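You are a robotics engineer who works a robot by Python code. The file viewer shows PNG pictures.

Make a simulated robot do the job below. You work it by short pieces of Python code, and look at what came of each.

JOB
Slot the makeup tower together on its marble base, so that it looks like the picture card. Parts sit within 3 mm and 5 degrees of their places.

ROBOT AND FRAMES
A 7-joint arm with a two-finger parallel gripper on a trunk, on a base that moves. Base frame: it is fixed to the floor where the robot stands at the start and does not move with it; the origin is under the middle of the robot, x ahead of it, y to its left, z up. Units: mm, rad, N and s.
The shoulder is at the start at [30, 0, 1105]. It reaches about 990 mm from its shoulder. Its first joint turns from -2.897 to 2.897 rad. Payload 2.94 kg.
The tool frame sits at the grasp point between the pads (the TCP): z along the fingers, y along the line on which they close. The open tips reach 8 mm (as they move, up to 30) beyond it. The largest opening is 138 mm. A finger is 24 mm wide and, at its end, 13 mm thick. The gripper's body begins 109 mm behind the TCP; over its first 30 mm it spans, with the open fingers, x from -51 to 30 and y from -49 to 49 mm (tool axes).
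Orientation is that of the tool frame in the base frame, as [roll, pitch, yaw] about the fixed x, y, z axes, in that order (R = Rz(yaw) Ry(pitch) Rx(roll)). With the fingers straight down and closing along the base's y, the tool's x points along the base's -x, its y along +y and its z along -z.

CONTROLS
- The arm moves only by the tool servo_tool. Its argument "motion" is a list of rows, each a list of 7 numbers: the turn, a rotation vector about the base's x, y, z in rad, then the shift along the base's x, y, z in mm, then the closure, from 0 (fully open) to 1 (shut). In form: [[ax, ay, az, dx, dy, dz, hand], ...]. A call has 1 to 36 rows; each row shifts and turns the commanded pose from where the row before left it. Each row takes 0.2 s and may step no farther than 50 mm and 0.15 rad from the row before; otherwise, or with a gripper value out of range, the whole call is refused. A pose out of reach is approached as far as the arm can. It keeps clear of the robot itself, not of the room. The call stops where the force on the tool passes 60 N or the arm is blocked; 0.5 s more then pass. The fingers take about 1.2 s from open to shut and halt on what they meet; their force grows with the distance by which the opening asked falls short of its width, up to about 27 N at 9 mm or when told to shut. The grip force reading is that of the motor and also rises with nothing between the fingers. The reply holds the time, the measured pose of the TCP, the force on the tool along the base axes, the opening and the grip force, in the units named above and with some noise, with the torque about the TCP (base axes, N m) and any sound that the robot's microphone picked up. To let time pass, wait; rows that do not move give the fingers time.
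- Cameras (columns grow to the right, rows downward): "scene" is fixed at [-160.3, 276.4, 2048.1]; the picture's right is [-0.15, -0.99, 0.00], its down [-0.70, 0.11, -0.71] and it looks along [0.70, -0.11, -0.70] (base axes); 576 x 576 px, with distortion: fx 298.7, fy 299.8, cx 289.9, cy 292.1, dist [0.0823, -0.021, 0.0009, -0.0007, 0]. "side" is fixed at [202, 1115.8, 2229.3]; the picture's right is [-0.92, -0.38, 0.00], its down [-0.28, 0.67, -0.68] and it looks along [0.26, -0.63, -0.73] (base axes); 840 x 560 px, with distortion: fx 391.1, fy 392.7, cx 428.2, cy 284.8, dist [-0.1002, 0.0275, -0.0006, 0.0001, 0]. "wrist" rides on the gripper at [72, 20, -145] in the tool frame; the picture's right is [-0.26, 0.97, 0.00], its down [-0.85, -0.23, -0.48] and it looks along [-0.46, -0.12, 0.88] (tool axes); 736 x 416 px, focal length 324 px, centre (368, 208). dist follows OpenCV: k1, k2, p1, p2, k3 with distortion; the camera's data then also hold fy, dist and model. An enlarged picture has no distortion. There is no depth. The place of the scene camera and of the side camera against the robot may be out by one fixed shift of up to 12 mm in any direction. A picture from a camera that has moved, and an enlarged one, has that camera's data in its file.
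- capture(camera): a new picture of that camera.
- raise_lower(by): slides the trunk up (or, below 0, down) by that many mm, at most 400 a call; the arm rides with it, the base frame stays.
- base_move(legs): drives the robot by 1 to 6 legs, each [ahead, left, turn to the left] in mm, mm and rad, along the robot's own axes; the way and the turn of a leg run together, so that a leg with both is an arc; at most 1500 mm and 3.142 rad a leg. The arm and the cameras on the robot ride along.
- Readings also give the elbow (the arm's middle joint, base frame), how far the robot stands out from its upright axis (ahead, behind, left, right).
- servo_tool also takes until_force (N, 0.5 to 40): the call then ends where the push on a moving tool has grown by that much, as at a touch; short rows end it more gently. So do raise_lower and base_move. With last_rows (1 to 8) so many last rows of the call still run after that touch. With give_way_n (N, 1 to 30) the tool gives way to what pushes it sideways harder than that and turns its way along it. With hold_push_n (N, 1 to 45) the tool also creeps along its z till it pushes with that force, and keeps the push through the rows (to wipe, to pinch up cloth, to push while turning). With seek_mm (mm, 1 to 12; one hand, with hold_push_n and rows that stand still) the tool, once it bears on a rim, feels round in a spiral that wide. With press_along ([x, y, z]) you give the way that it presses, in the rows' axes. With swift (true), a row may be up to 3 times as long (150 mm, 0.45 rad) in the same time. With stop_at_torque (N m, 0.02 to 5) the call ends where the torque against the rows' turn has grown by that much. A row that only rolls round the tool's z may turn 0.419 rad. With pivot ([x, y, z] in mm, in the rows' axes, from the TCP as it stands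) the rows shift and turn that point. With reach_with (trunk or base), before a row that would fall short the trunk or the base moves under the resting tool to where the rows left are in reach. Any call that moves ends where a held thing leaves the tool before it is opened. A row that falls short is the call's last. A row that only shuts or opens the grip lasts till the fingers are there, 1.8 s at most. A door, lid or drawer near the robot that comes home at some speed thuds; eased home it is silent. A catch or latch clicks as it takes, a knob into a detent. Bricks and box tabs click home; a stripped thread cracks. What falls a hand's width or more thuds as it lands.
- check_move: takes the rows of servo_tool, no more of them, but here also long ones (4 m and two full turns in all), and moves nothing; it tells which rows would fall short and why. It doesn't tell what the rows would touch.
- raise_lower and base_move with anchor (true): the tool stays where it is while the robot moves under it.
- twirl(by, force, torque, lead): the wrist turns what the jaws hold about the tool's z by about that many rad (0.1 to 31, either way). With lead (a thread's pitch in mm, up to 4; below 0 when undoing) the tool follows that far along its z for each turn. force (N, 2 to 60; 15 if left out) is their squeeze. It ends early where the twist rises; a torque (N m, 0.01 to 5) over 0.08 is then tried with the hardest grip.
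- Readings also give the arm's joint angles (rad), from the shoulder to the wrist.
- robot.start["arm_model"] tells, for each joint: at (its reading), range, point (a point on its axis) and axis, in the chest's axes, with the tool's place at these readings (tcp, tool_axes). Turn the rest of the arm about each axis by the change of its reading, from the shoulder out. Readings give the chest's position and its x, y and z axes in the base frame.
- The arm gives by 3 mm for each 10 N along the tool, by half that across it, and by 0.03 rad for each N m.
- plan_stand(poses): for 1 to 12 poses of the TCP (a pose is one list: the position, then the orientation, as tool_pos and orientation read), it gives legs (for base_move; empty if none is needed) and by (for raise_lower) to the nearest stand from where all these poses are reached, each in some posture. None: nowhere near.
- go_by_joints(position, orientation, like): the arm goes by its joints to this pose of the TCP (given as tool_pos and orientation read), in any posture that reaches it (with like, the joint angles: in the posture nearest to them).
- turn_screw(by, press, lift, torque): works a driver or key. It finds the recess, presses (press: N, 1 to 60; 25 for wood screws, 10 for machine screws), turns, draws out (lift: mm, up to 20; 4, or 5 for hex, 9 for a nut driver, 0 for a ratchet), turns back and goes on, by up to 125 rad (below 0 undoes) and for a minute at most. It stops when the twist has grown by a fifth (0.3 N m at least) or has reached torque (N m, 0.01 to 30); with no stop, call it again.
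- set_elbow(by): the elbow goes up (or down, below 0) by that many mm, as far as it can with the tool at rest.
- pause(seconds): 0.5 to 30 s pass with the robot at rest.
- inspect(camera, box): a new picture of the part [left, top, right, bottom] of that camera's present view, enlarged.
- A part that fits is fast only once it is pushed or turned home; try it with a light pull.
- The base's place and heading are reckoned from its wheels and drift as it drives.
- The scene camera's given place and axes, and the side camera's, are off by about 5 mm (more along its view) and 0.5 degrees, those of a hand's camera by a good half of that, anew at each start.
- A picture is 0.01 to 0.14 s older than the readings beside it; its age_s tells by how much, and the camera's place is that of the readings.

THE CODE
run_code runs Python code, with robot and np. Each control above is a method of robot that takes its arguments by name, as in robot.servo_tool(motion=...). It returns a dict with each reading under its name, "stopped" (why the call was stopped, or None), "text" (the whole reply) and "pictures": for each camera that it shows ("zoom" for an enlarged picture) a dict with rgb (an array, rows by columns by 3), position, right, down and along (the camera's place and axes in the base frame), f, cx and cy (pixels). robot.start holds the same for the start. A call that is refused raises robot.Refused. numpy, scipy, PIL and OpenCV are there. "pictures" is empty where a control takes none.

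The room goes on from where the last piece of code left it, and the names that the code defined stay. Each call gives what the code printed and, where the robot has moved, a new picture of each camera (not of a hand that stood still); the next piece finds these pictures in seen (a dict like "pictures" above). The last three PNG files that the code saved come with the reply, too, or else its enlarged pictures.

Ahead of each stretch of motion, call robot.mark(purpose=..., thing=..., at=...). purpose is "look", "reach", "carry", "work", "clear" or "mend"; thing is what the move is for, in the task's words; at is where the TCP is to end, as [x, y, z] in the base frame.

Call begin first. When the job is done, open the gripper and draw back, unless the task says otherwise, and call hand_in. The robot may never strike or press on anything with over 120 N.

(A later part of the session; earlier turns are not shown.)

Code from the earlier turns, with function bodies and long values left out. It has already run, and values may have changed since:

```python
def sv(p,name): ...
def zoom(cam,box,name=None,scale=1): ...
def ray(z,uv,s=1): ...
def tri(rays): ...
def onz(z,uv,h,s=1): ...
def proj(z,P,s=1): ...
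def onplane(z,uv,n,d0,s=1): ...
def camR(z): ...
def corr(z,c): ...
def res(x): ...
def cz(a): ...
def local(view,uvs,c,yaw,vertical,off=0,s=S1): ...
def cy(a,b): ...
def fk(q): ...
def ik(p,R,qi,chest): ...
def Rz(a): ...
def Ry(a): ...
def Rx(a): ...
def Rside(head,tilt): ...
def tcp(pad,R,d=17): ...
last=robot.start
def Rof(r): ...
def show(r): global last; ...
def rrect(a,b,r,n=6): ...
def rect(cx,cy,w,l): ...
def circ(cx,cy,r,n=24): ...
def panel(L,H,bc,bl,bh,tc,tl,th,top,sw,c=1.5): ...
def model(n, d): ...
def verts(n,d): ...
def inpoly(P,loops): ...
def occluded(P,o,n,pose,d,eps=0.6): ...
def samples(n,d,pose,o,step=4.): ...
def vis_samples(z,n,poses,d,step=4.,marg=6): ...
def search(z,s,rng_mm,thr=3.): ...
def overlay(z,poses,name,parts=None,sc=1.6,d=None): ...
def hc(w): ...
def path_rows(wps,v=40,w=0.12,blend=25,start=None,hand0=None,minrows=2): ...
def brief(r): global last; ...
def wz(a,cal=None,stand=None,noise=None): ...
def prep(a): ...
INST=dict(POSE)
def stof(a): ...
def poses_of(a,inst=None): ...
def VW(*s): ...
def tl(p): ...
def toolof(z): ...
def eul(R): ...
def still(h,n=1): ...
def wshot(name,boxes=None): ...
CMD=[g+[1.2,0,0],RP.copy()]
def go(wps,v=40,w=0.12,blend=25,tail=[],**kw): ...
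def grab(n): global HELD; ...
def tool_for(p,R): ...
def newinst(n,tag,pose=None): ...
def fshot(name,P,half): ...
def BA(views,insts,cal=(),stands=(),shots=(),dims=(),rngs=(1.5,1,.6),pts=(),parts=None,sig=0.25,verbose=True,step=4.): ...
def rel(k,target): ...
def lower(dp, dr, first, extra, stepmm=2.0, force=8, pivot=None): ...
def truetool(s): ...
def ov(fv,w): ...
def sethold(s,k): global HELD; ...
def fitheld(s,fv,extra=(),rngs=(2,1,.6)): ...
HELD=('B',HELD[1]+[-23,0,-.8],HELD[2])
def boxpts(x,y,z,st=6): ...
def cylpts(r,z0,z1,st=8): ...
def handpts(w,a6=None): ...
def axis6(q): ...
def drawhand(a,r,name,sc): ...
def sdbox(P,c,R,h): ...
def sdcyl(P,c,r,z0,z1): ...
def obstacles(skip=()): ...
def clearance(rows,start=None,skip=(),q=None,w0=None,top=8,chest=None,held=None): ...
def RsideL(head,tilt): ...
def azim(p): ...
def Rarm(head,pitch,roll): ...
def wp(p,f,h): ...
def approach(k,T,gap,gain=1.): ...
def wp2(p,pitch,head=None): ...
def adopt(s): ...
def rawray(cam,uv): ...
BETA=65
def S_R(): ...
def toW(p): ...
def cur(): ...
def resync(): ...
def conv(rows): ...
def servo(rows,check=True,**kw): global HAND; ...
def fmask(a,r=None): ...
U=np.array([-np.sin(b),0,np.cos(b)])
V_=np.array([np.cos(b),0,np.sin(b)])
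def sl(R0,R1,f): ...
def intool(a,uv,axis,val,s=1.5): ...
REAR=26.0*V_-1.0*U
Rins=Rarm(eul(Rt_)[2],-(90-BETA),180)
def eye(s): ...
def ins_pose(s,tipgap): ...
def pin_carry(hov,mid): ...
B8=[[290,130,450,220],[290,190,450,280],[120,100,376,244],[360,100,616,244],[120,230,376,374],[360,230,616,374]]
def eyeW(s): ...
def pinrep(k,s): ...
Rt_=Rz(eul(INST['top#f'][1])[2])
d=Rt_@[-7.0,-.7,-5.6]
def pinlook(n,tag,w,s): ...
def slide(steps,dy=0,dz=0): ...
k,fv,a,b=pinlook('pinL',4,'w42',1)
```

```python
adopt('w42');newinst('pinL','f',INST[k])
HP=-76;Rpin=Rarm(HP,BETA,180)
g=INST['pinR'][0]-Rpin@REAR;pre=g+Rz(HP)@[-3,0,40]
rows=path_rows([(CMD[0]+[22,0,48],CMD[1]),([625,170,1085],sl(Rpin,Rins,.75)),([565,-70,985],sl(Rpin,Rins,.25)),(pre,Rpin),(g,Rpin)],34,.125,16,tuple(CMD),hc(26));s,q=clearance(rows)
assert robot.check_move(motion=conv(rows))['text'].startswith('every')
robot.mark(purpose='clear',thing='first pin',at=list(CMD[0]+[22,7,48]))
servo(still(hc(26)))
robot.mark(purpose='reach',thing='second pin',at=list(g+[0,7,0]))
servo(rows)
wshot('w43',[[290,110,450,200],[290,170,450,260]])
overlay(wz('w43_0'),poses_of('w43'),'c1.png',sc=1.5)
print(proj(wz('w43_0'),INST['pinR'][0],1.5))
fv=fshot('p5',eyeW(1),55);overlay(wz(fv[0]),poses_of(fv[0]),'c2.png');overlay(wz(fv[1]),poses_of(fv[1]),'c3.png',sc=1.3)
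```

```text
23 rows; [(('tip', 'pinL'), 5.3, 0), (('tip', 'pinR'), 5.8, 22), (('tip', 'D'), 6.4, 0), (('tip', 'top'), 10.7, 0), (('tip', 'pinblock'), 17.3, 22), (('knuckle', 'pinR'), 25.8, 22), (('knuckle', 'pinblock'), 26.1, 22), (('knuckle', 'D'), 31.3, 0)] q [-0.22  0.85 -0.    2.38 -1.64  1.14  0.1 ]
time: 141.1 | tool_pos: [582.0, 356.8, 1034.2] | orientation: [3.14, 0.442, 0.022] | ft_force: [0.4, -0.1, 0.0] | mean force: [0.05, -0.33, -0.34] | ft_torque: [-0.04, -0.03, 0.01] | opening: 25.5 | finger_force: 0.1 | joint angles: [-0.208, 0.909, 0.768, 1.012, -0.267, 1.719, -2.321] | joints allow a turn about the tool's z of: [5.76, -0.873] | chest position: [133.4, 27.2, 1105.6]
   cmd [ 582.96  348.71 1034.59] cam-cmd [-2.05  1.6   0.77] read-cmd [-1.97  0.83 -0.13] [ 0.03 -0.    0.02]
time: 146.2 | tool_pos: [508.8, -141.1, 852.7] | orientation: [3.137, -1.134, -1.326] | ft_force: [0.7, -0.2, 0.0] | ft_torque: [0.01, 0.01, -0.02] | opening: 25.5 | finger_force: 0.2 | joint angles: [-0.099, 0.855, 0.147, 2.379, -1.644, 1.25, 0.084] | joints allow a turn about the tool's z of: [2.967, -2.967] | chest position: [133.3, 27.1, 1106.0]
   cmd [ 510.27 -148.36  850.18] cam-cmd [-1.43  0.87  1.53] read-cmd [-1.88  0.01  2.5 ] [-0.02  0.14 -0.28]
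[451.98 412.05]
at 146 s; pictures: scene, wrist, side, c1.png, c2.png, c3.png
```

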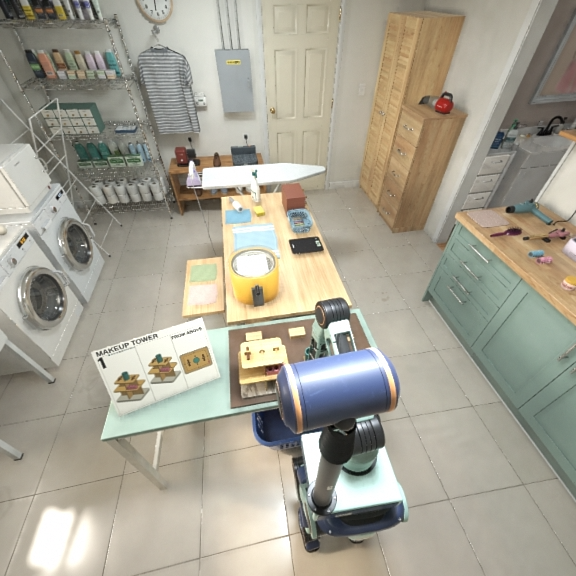

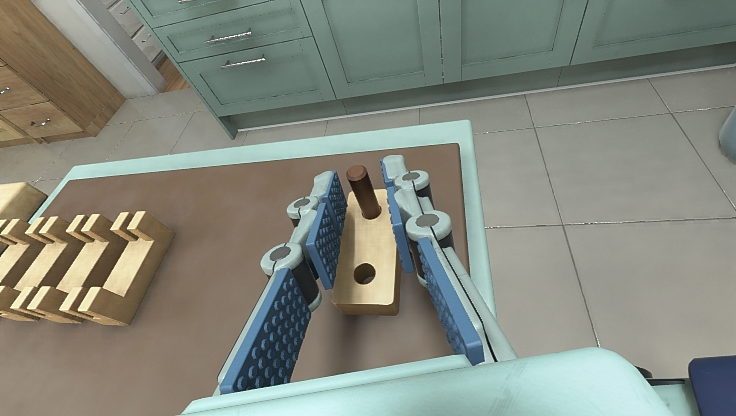

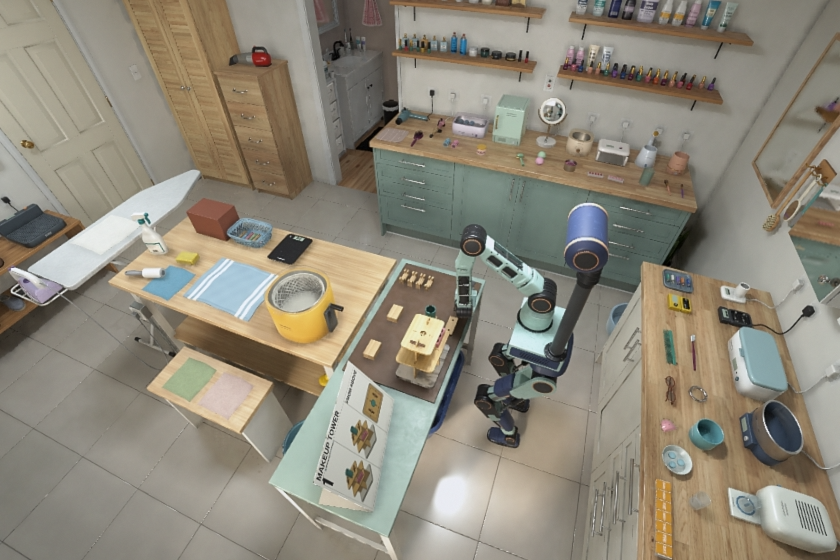

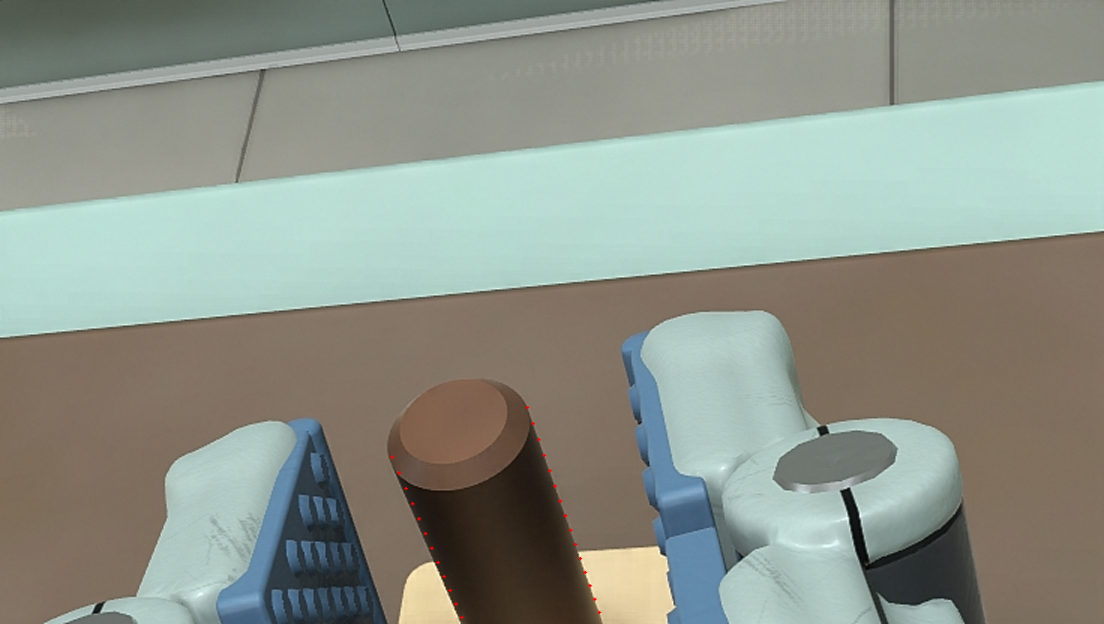

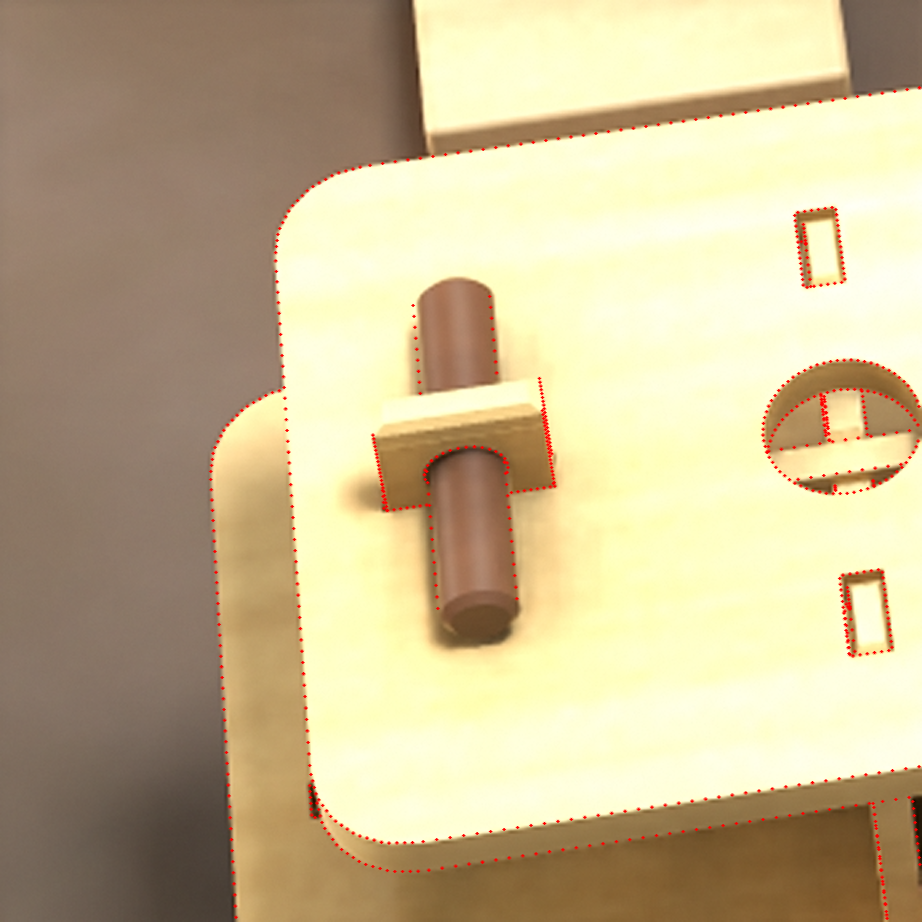

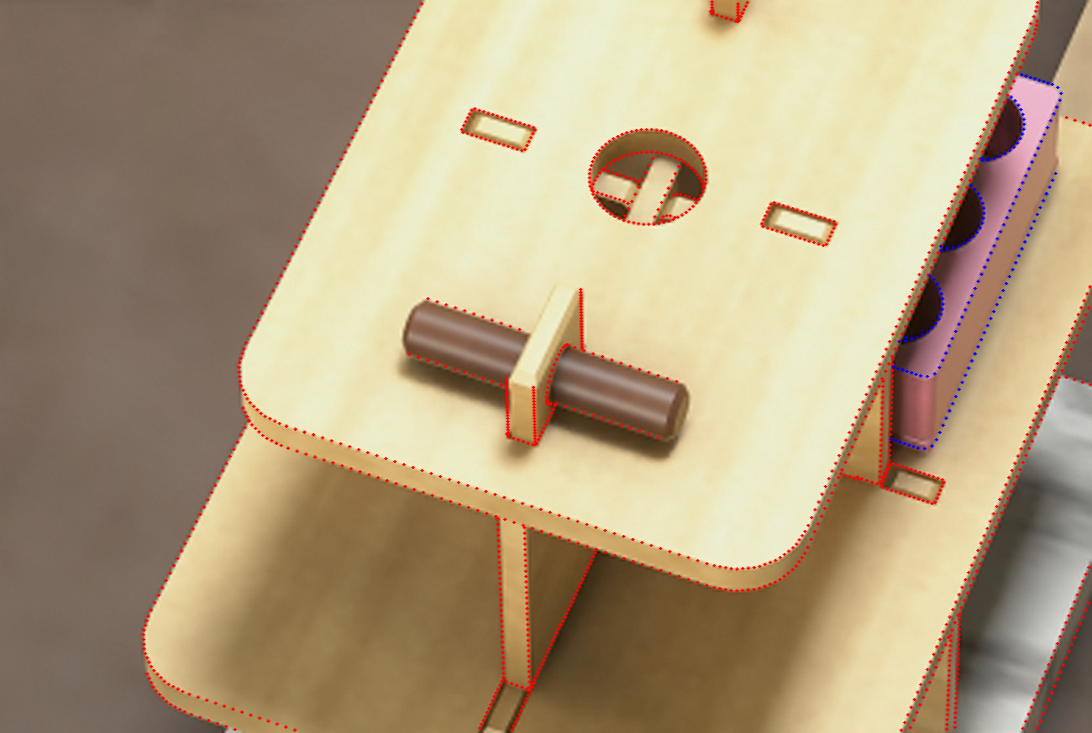

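```python
pts=[('pinR',(0,0,0),'w43_0',np.array((454,420))/1.5)]
_=BA(VW('w43'),[],shots=['w43'],rngs=(1,.6),pts=pts,parts=['pinR'])
p,R=truetool('w43');q_=R.T@(INST['pinR'][0]-p);print(p-CMD[0],'pin top in hand u,y,v',q_@U,q_[1],q_@V_)
adopt('w43');d=(INST['pinR'][0]-R@REAR-p)*.85;print(d)
servo([list(np.r_[0,0,0,d,hc(22)])])
wshot('w44',[[290,110,450,200],[290,170,450,260]])
overlay(wz('w44_0'),poses_of('w44'),'c1.png',sc=1.5);print(proj(wz('w44_0'),INST['pinR'][0],1.5))
```

```text
rng 0.6 n 35 median res 0.35
n w43 [-0.12 -0.59  0.03] [ 0.02 -0.   -0.  ] +- [0.2  0.21 0.58] [0.05 0.05 0.06]
[-1.32  0.34  1.9 ] pin top in hand u,y,v 0.8949401901837909 -1.3344223053488256 26.640452178672486
[ 1.23 -0.26 -1.61]
time: 146.7 | tool_pos: [510.3, -141.6, 850.9] | orientation: [3.135, -1.135, -1.325] | ft_force: [0.4, 0.2, 0.9] | ft_torque: [0.01, -0.01, -0.02] | opening: 21.7 | finger_force: 0.0 | joint angles: [-0.099, 0.862, 0.145, 2.374, -1.644, 1.25, 0.086] | joints allow a turn about the tool's z of: [2.967, -2.967] | chest position: [133.4, 27.2, 1106.0]
   cmd [ 510.17 -148.28  850.46] cam-cmd [-1.24 -0.28 -0.98] read-cmd [-0.28 -0.56  0.42] [ 0.04 -0.   -0.01]
[443.86 403.65]
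at 147 s; pictures: scene, wrist, side, c1.png
```

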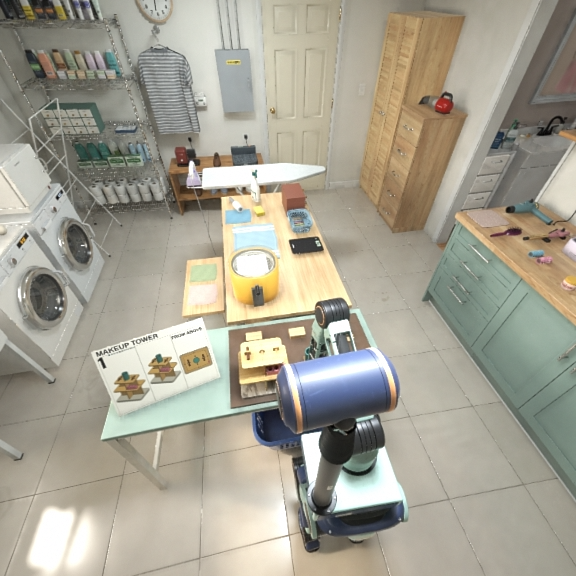

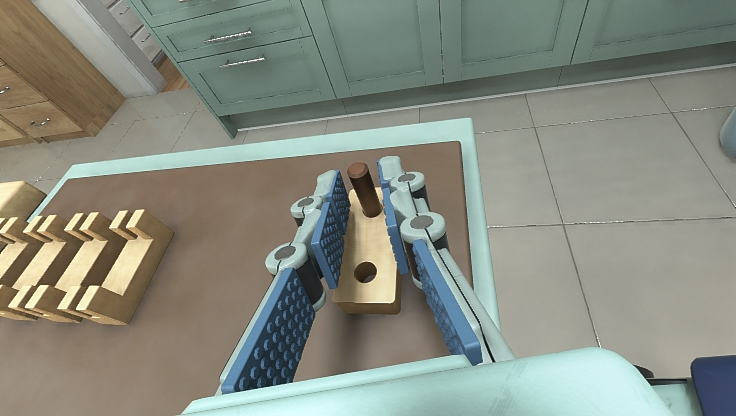

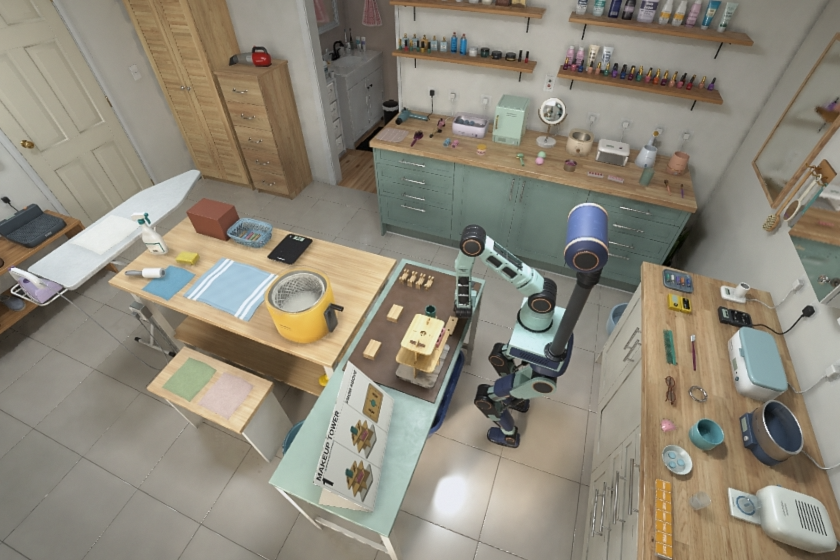

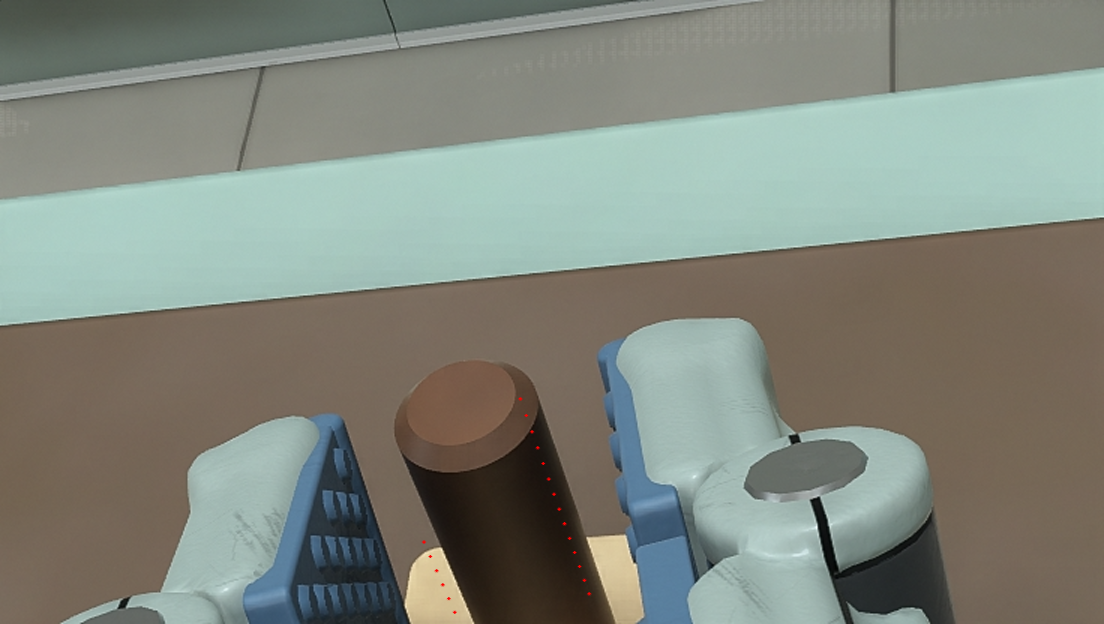

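```python
servo(still(1));assert 11<last['opening']<13.5
grab('pinR');print(HELD[1]@U,HELD[1][1],HELD[1]@V_)
Rins=Rarm(eul(Rt_)[2],-(90-BETA),180)
def ins_pose(s,tipx): return eyeW(s)+Rt_@[tipx+60,0,.3]-Rins@HELD[1]
hov=ins_pose(-1,12)+[0,0,5]
rows=pin_carry(hov,[630,120,1085]);clearance(rows,skip=['pinR'],held=HELD)
robot.mark(purpose='carry',thing='second pin',at=list(ins_pose(-1,-30)+[0,7,0]))
servo(rows)
k,fv,a,b=pinlook('pinR',1,'w45',-1)
```

```text
time: 147.5 | tool_pos: [510.9, -142.2, 850.5] | orientation: [3.138, -1.133, -1.327] | ft_force: [0.1, 0.5, 0.7] | mean force: [-0.09, 0.18, 0.01] | ft_torque: [-0.02, 0.0, -0.01] | opening: 11.9 | finger_force: 26.2 | joint angles: [-0.099, 0.862, 0.145, 2.372, -1.644, 1.25, 0.084] | joints allow a turn about the tool's z of: [2.967, -2.967] | chest position: [133.3, 27.2, 1106.0]
   cmd [ 510.17 -148.28  850.46] cam-cmd [ 0.19  0.12 -0.11] read-cmd [ 0.32 -1.16  0.02] [-0.09 -0.09 -0.06]
-0.7157589714724087 -0.200163345802313 26.096067826800866
25 rows; [(('held', 'pinblock'), -8.3, 1), (('held', 'mat'), 4.2, 0), (('held', 'top'), 5.4, 24), (('held', 'D'), 10.5, 23), (('tip', 'top'), 10.7, 24), (('tip', 'pinblock'), 20.6, 0), (('knuckle', 'pinblock'), 29.2, 0), (('knuckle', 'top'), 38.7, 24)] q [-0.35  0.75  0.    1.1   0.14  1.71 -2.83]
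time: 152.9 | tool_pos: [628.4, 239.4, 1038.1] | orientation: [3.139, 0.433, 0.022] | ft_force: [-0.6, 0.1, 0.8] | ft_torque: [0.0, 0.0, 0.04] | opening: 11.9 | finger_force: 26.7 | joint angles: [-0.009, 0.853, 0.714, 1.08, -0.281, 1.733, -2.534] | joints allow a turn about the tool's z of: [6.109, -0.698] | chest position: [133.7, 25.9, 1107.0]
   cmd [ 627.87  233.55 1039.11] cam-cmd [-0.37  0.92 -1.16] read-cmd [-0.36 -1.36 -0.79] [-0.15 -0.24 -0.16]
true-cmd [ 0.24 -0.63 -1.2 ]
by hand cam: rear [72.32 -0.72  4.1 ] tip [12.33 -0.52  3.88] eye over shelf 7.3118343825509555
by fixed cams: rear [72.32 -0.97  5.  ] tip [12.33 -1.68  4.39] eye over shelf 7.3118343825509555
at 153 s; pictures: scene, wrist, side, c1.png, c2.png
```

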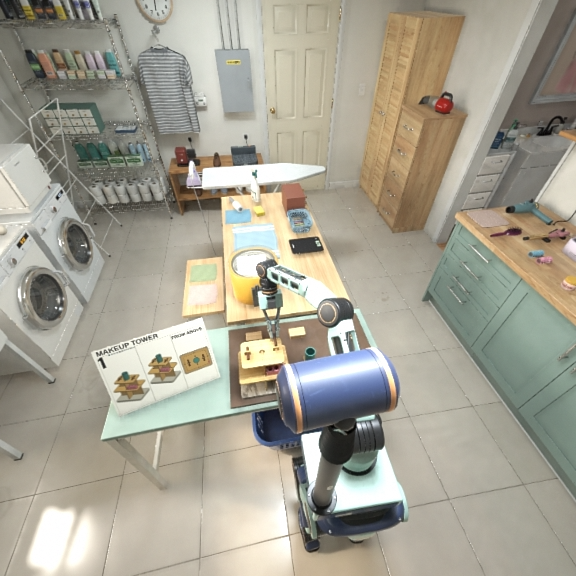

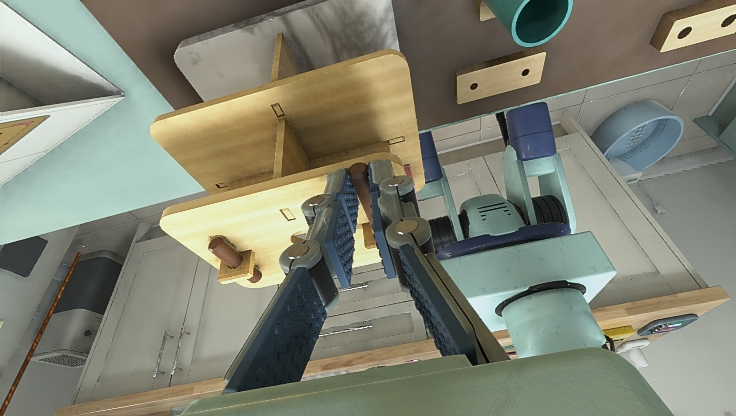

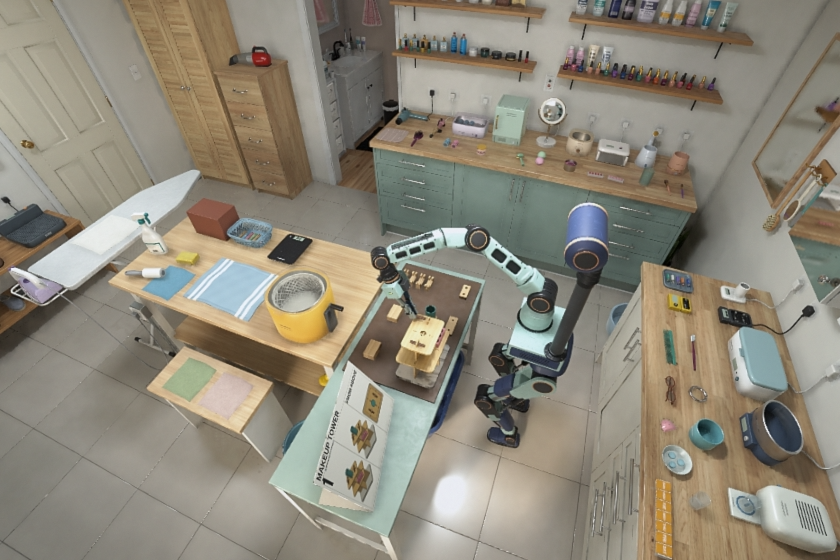

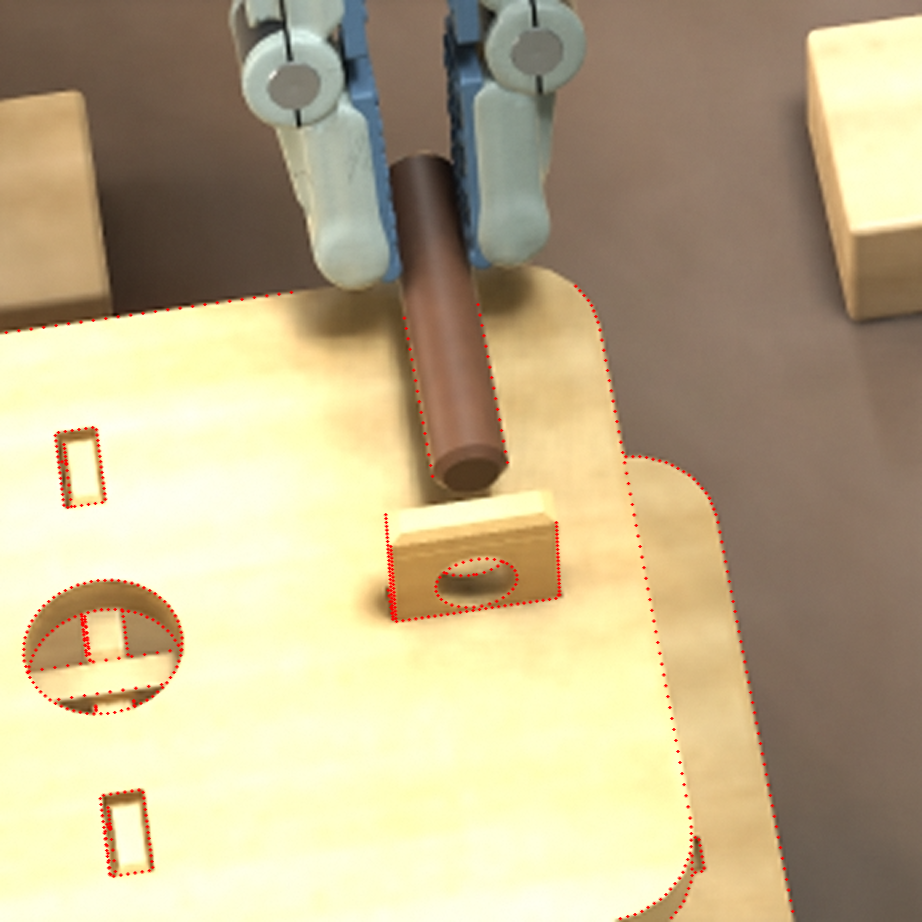

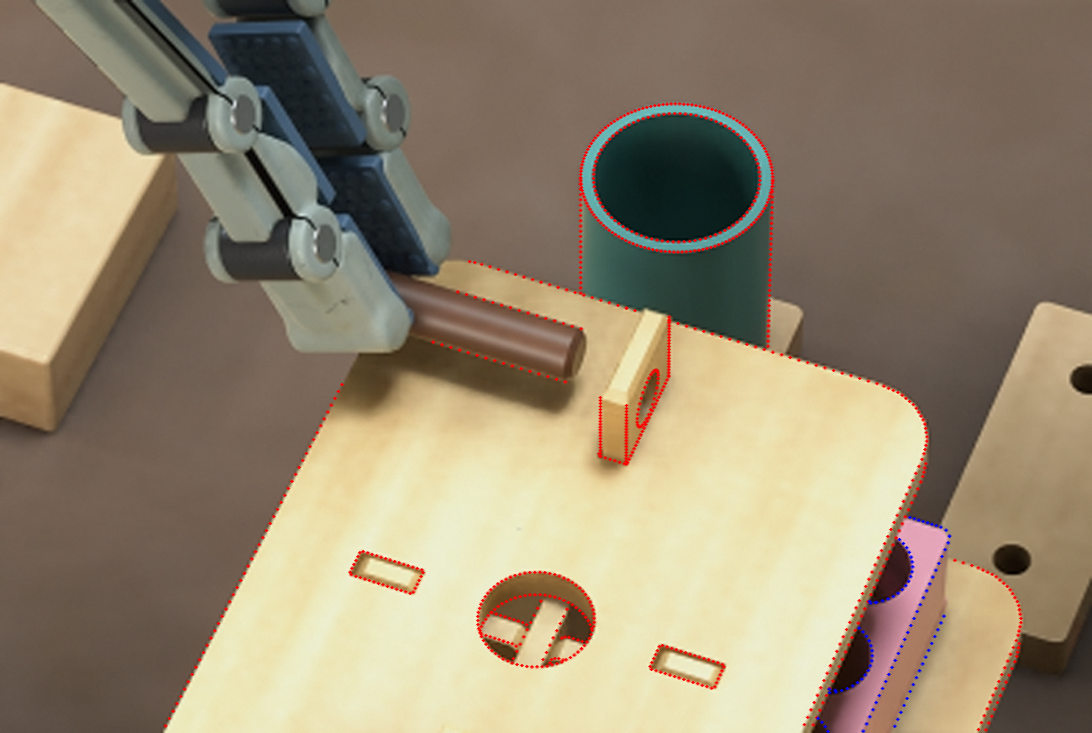

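```python
pts=[('pinR',(0,0,-60),fv[0],np.array((471,474))/1.6),('pinR',(0,0,-60),fv[1],np.array((578,356))/1.3)]
_=BA(fv,[k],rngs=(1.2,.7),parts=['pinR'],step=1.5,pts=pts);rear,tip=pinrep(k,-1);sethold('w45',k)
d=Rt_@np.array([5.2-tip[0],-tip[1]*.9,.35-tip[2]]);print(d)
servo([list(np.r_[0,0,0,d*[f,g_,g_],1]) for f,g_ in((.25,.45),(.35,.4),(.4,.15))])
k,fv,a,b=pinlook('pinR',2,'w46',-1)
```

```text
rng 0.7 n 86 median res 0.36
pinR#1 [ 630.38  232.85 1012.27] [90.09 14.52 92.06] +- [0.27 0.55 1.14] [3.3  1.31 0.65] n 86 med 0.36
rear [73.77 -0.95  4.56] tip [13.77 -1.67  4.65] eye over shelf 7.3118343825509555
held [12.79  0.03 22.33] [-115.43  -13.32  -84.55]
[-8.61  1.3  -4.3 ]
time: 154.0 | tool_pos: [619.4, 240.9, 1034.4] | orientation: [-3.141, 0.44, 0.019] | ft_force: [0.0, 0.8, -0.3] | ft_torque: [0.03, 0.02, 0.01] | opening: 11.9 | finger_force: 27.3 | joint angles: [0.003, 0.836, 0.719, 1.131, -0.271, 1.709, -2.524] | joints allow a turn about the tool's z of: [6.109, -0.873] | chest position: [133.7, 25.8, 1107.0]
   cmd [ 619.27  234.85 1034.81] cam-cmd [-2.1  -0.53  0.57] read-cmd [-0.75 -1.17 -0.19] [ 0.    0.16 -0.06]
true-cmd [-0.08 -0.91 -0.17]
by hand cam: rear [64.74  0.34  1.28] tip [ 4.74 -0.38  1.68] eye over shelf 7.3118343825509555
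by fixed cams: rear [64.74  0.33  1.23] tip [ 4.74 -0.19  1.38] eye over shelf 7.3118343825509555
at 154 s; pictures: scene, wrist, side, c1.png, c2.png
```

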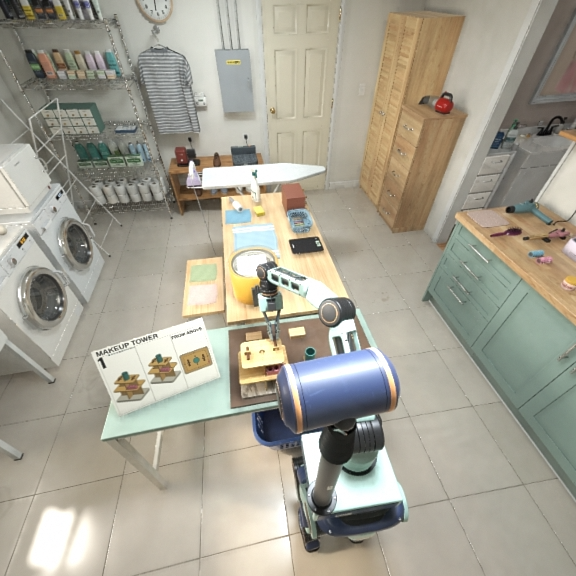

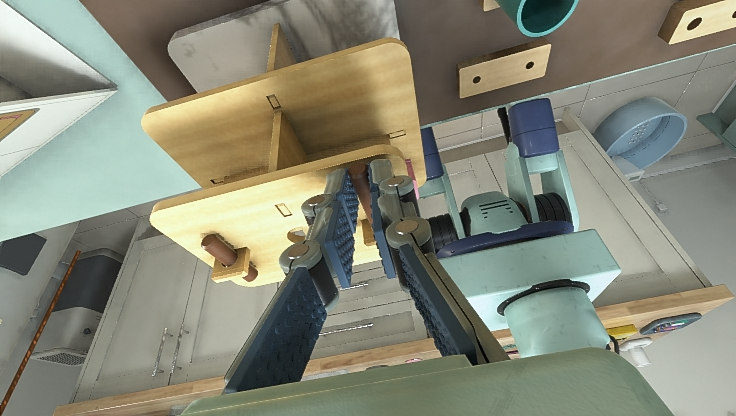

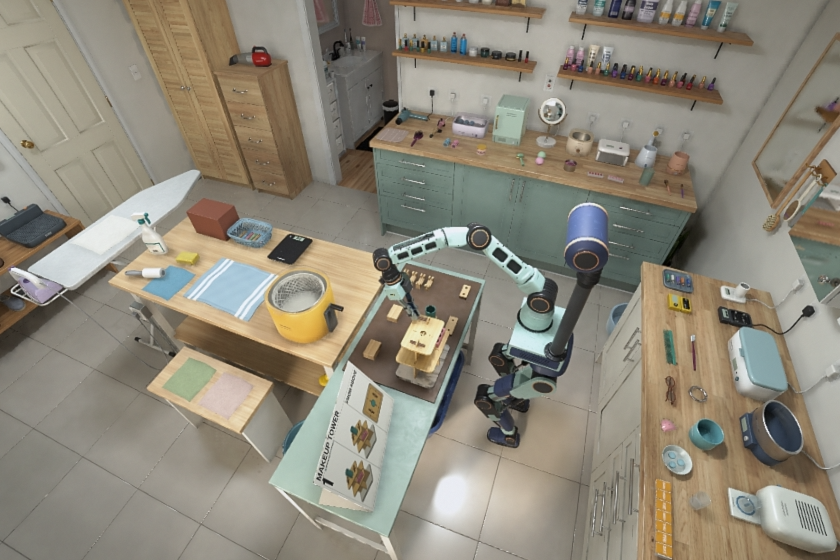

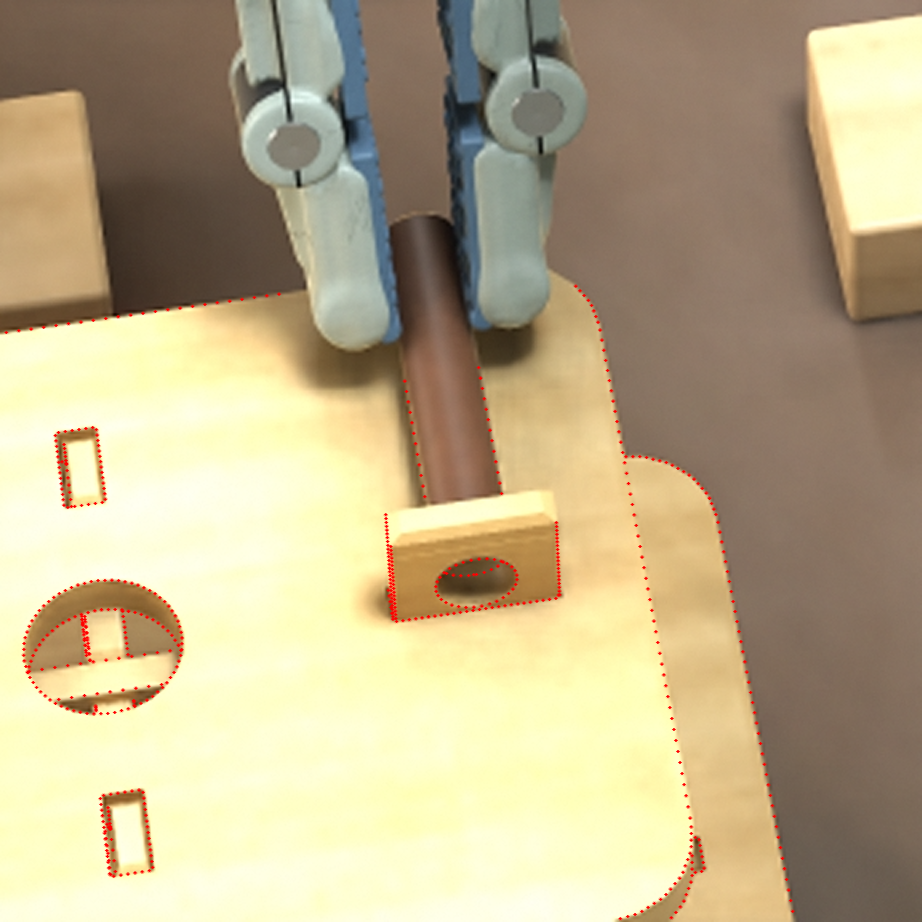

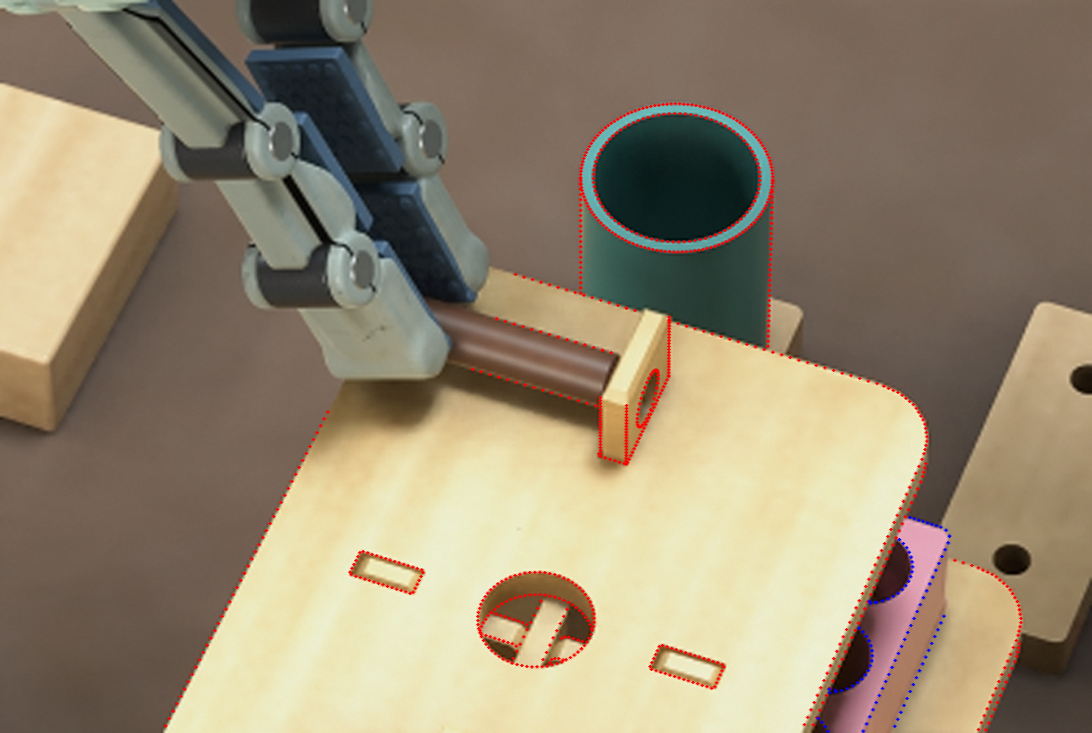

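```python
import inspect as _i
robot.mark(purpose='work',thing='second pin',at=[float(v) for v in CMD[0]+Rt_@[-34.7,0.1,-1.1]+[0.6,7.1,0]])
r=servo(slide([.5,1.3,1.3,1.4,2,3,4,4,4,4,4,3,2.2],0.1,-1.1),until_force=3)
k,fv,a,b=pinlook('pinR',3,'w47',-1)
```

```text
time: 157.1 | tool_pos: [585.4, 239.6, 1032.9] | orientation: [3.139, 0.44, 0.022] | ft_force: [1.5, -1.4, -0.8] | ft_torque: [-0.03, -0.03, 0.04] | opening: 11.9 | finger_force: 27.1 | joint angles: [0.049, 0.75, 0.744, 1.304, -0.234, 1.625, -2.498] | joints allow a turn about the tool's z of: [6.283, -1.047] | chest position: [133.7, 25.7, 1107.0]
   cmd [ 584.58  234.13 1033.71] cam-cmd [ 0.1   1.06 -1.18] read-cmd [-0.06 -1.79 -0.61] [-0.07  0.19  0.01]
true-cmd [ 1.35 -0.23 -0.73]
by hand cam: rear [31.43  1.03 -0.38] tip [-28.56   0.25   0.14] eye over shelf 7.3118343825509555
by fixed cams: rear [31.43  0.96 -0.14] tip [-28.57   0.39  -0.25] eye over shelf 7.3118343825509555
at 157 s; pictures: scene, wrist, side, c1.png, c2.png
```

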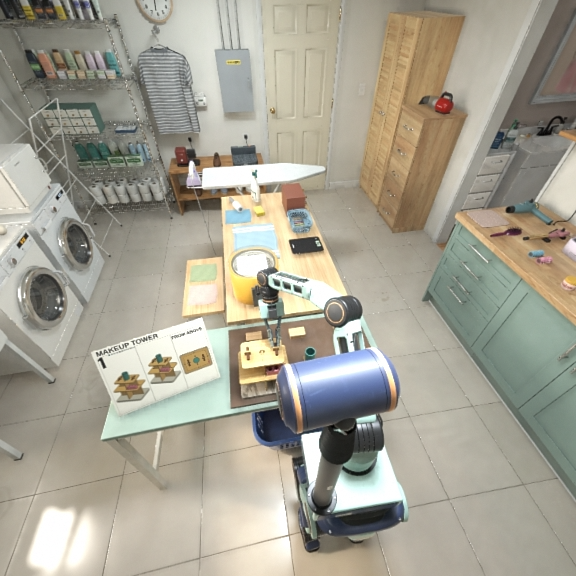

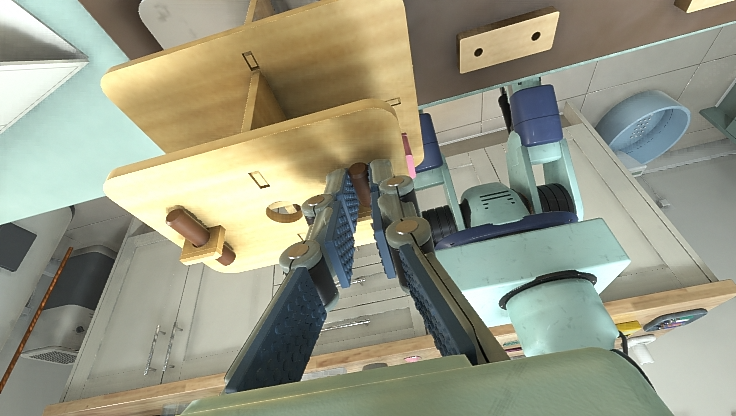

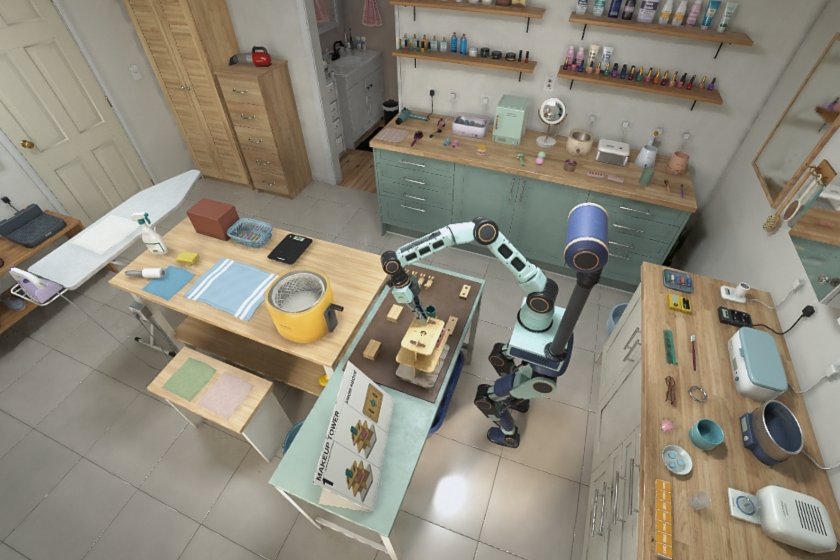

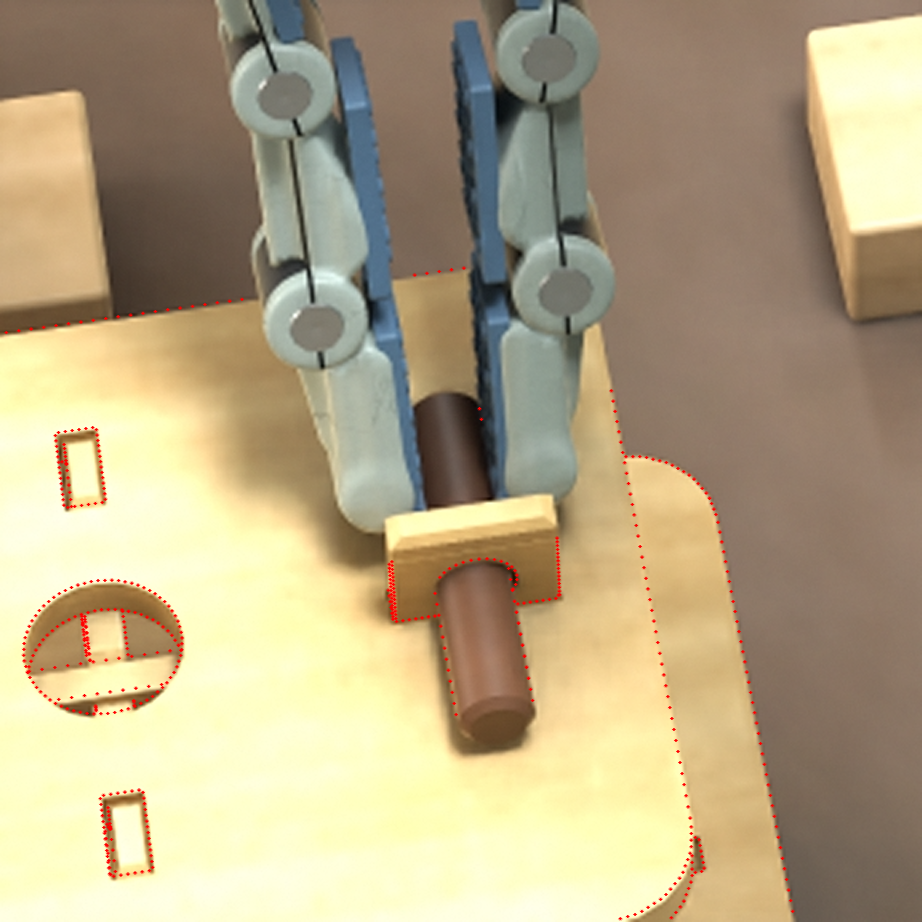

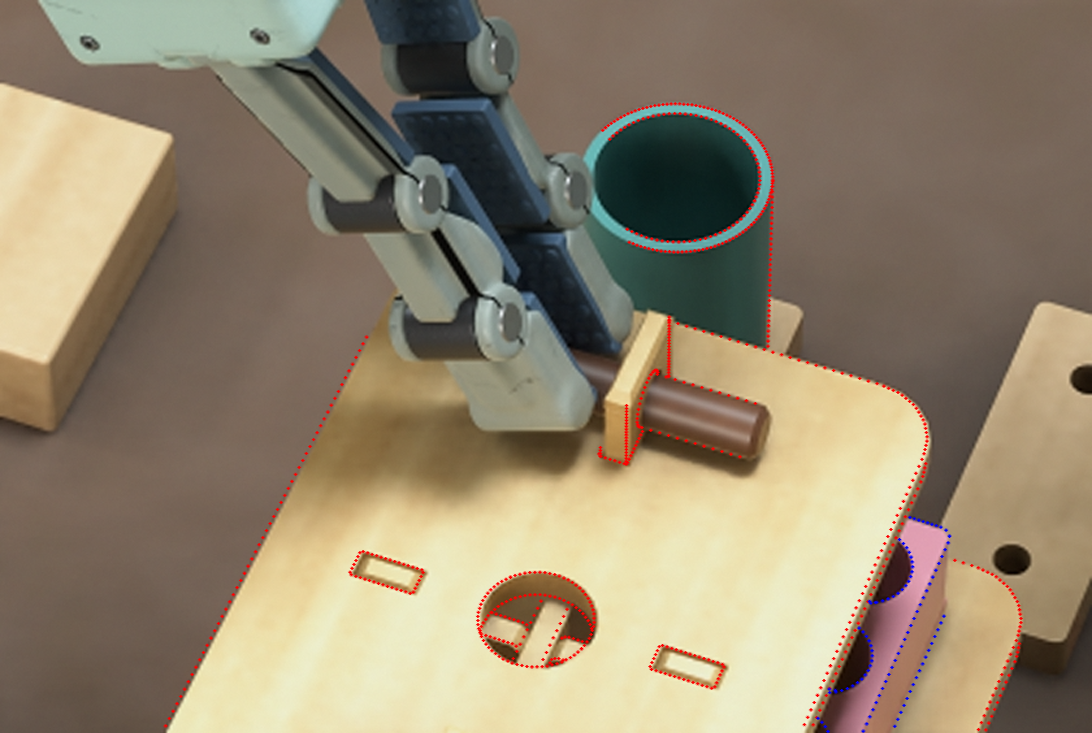

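```python
robot.mark(purpose='work',thing='second pin',at=[float(v) for v in CMD[0]+Rt_@[-1.5,-.3,0]+[0.6,7.1,0]])
r=servo(slide([.8,.7],-.3,0),until_force=3)
k,fv,a,b=pinlook('pinR',4,'w48',-1)
```

```text
time: 157.7 | tool_pos: [584.9, 240.0, 1033.1] | orientation: [3.141, 0.44, 0.021] | ft_force: [0.8, 0.6, -0.8] | ft_torque: [0.0, 0.01, -0.01] | opening: 11.9 | finger_force: 27.0 | joint angles: [0.051, 0.747, 0.745, 1.311, -0.232, 1.621, -2.498] | joints allow a turn about the tool's z of: [6.283, -1.047] | chest position: [133.6, 25.8, 1107.0]
   cmd [ 583.08  233.8  1033.71] cam-cmd [-0.32  0.89 -0.12] read-cmd [ 0.94 -1.06 -0.41] [-0.02  0.17 -0.13]
true-cmd [ 1.69 -0.08 -0.7 ]
by hand cam: rear [30.3   0.9  -0.34] tip [-29.69   0.24   0.11] eye over shelf 7.3118343825509555
by fixed cams: rear [30.3   0.76 -0.35] tip [-29.69   0.39  -0.27] eye over shelf 7.3118343825509555
at 158 s; pictures: scene, wrist, side, c1.png, c2.png
```

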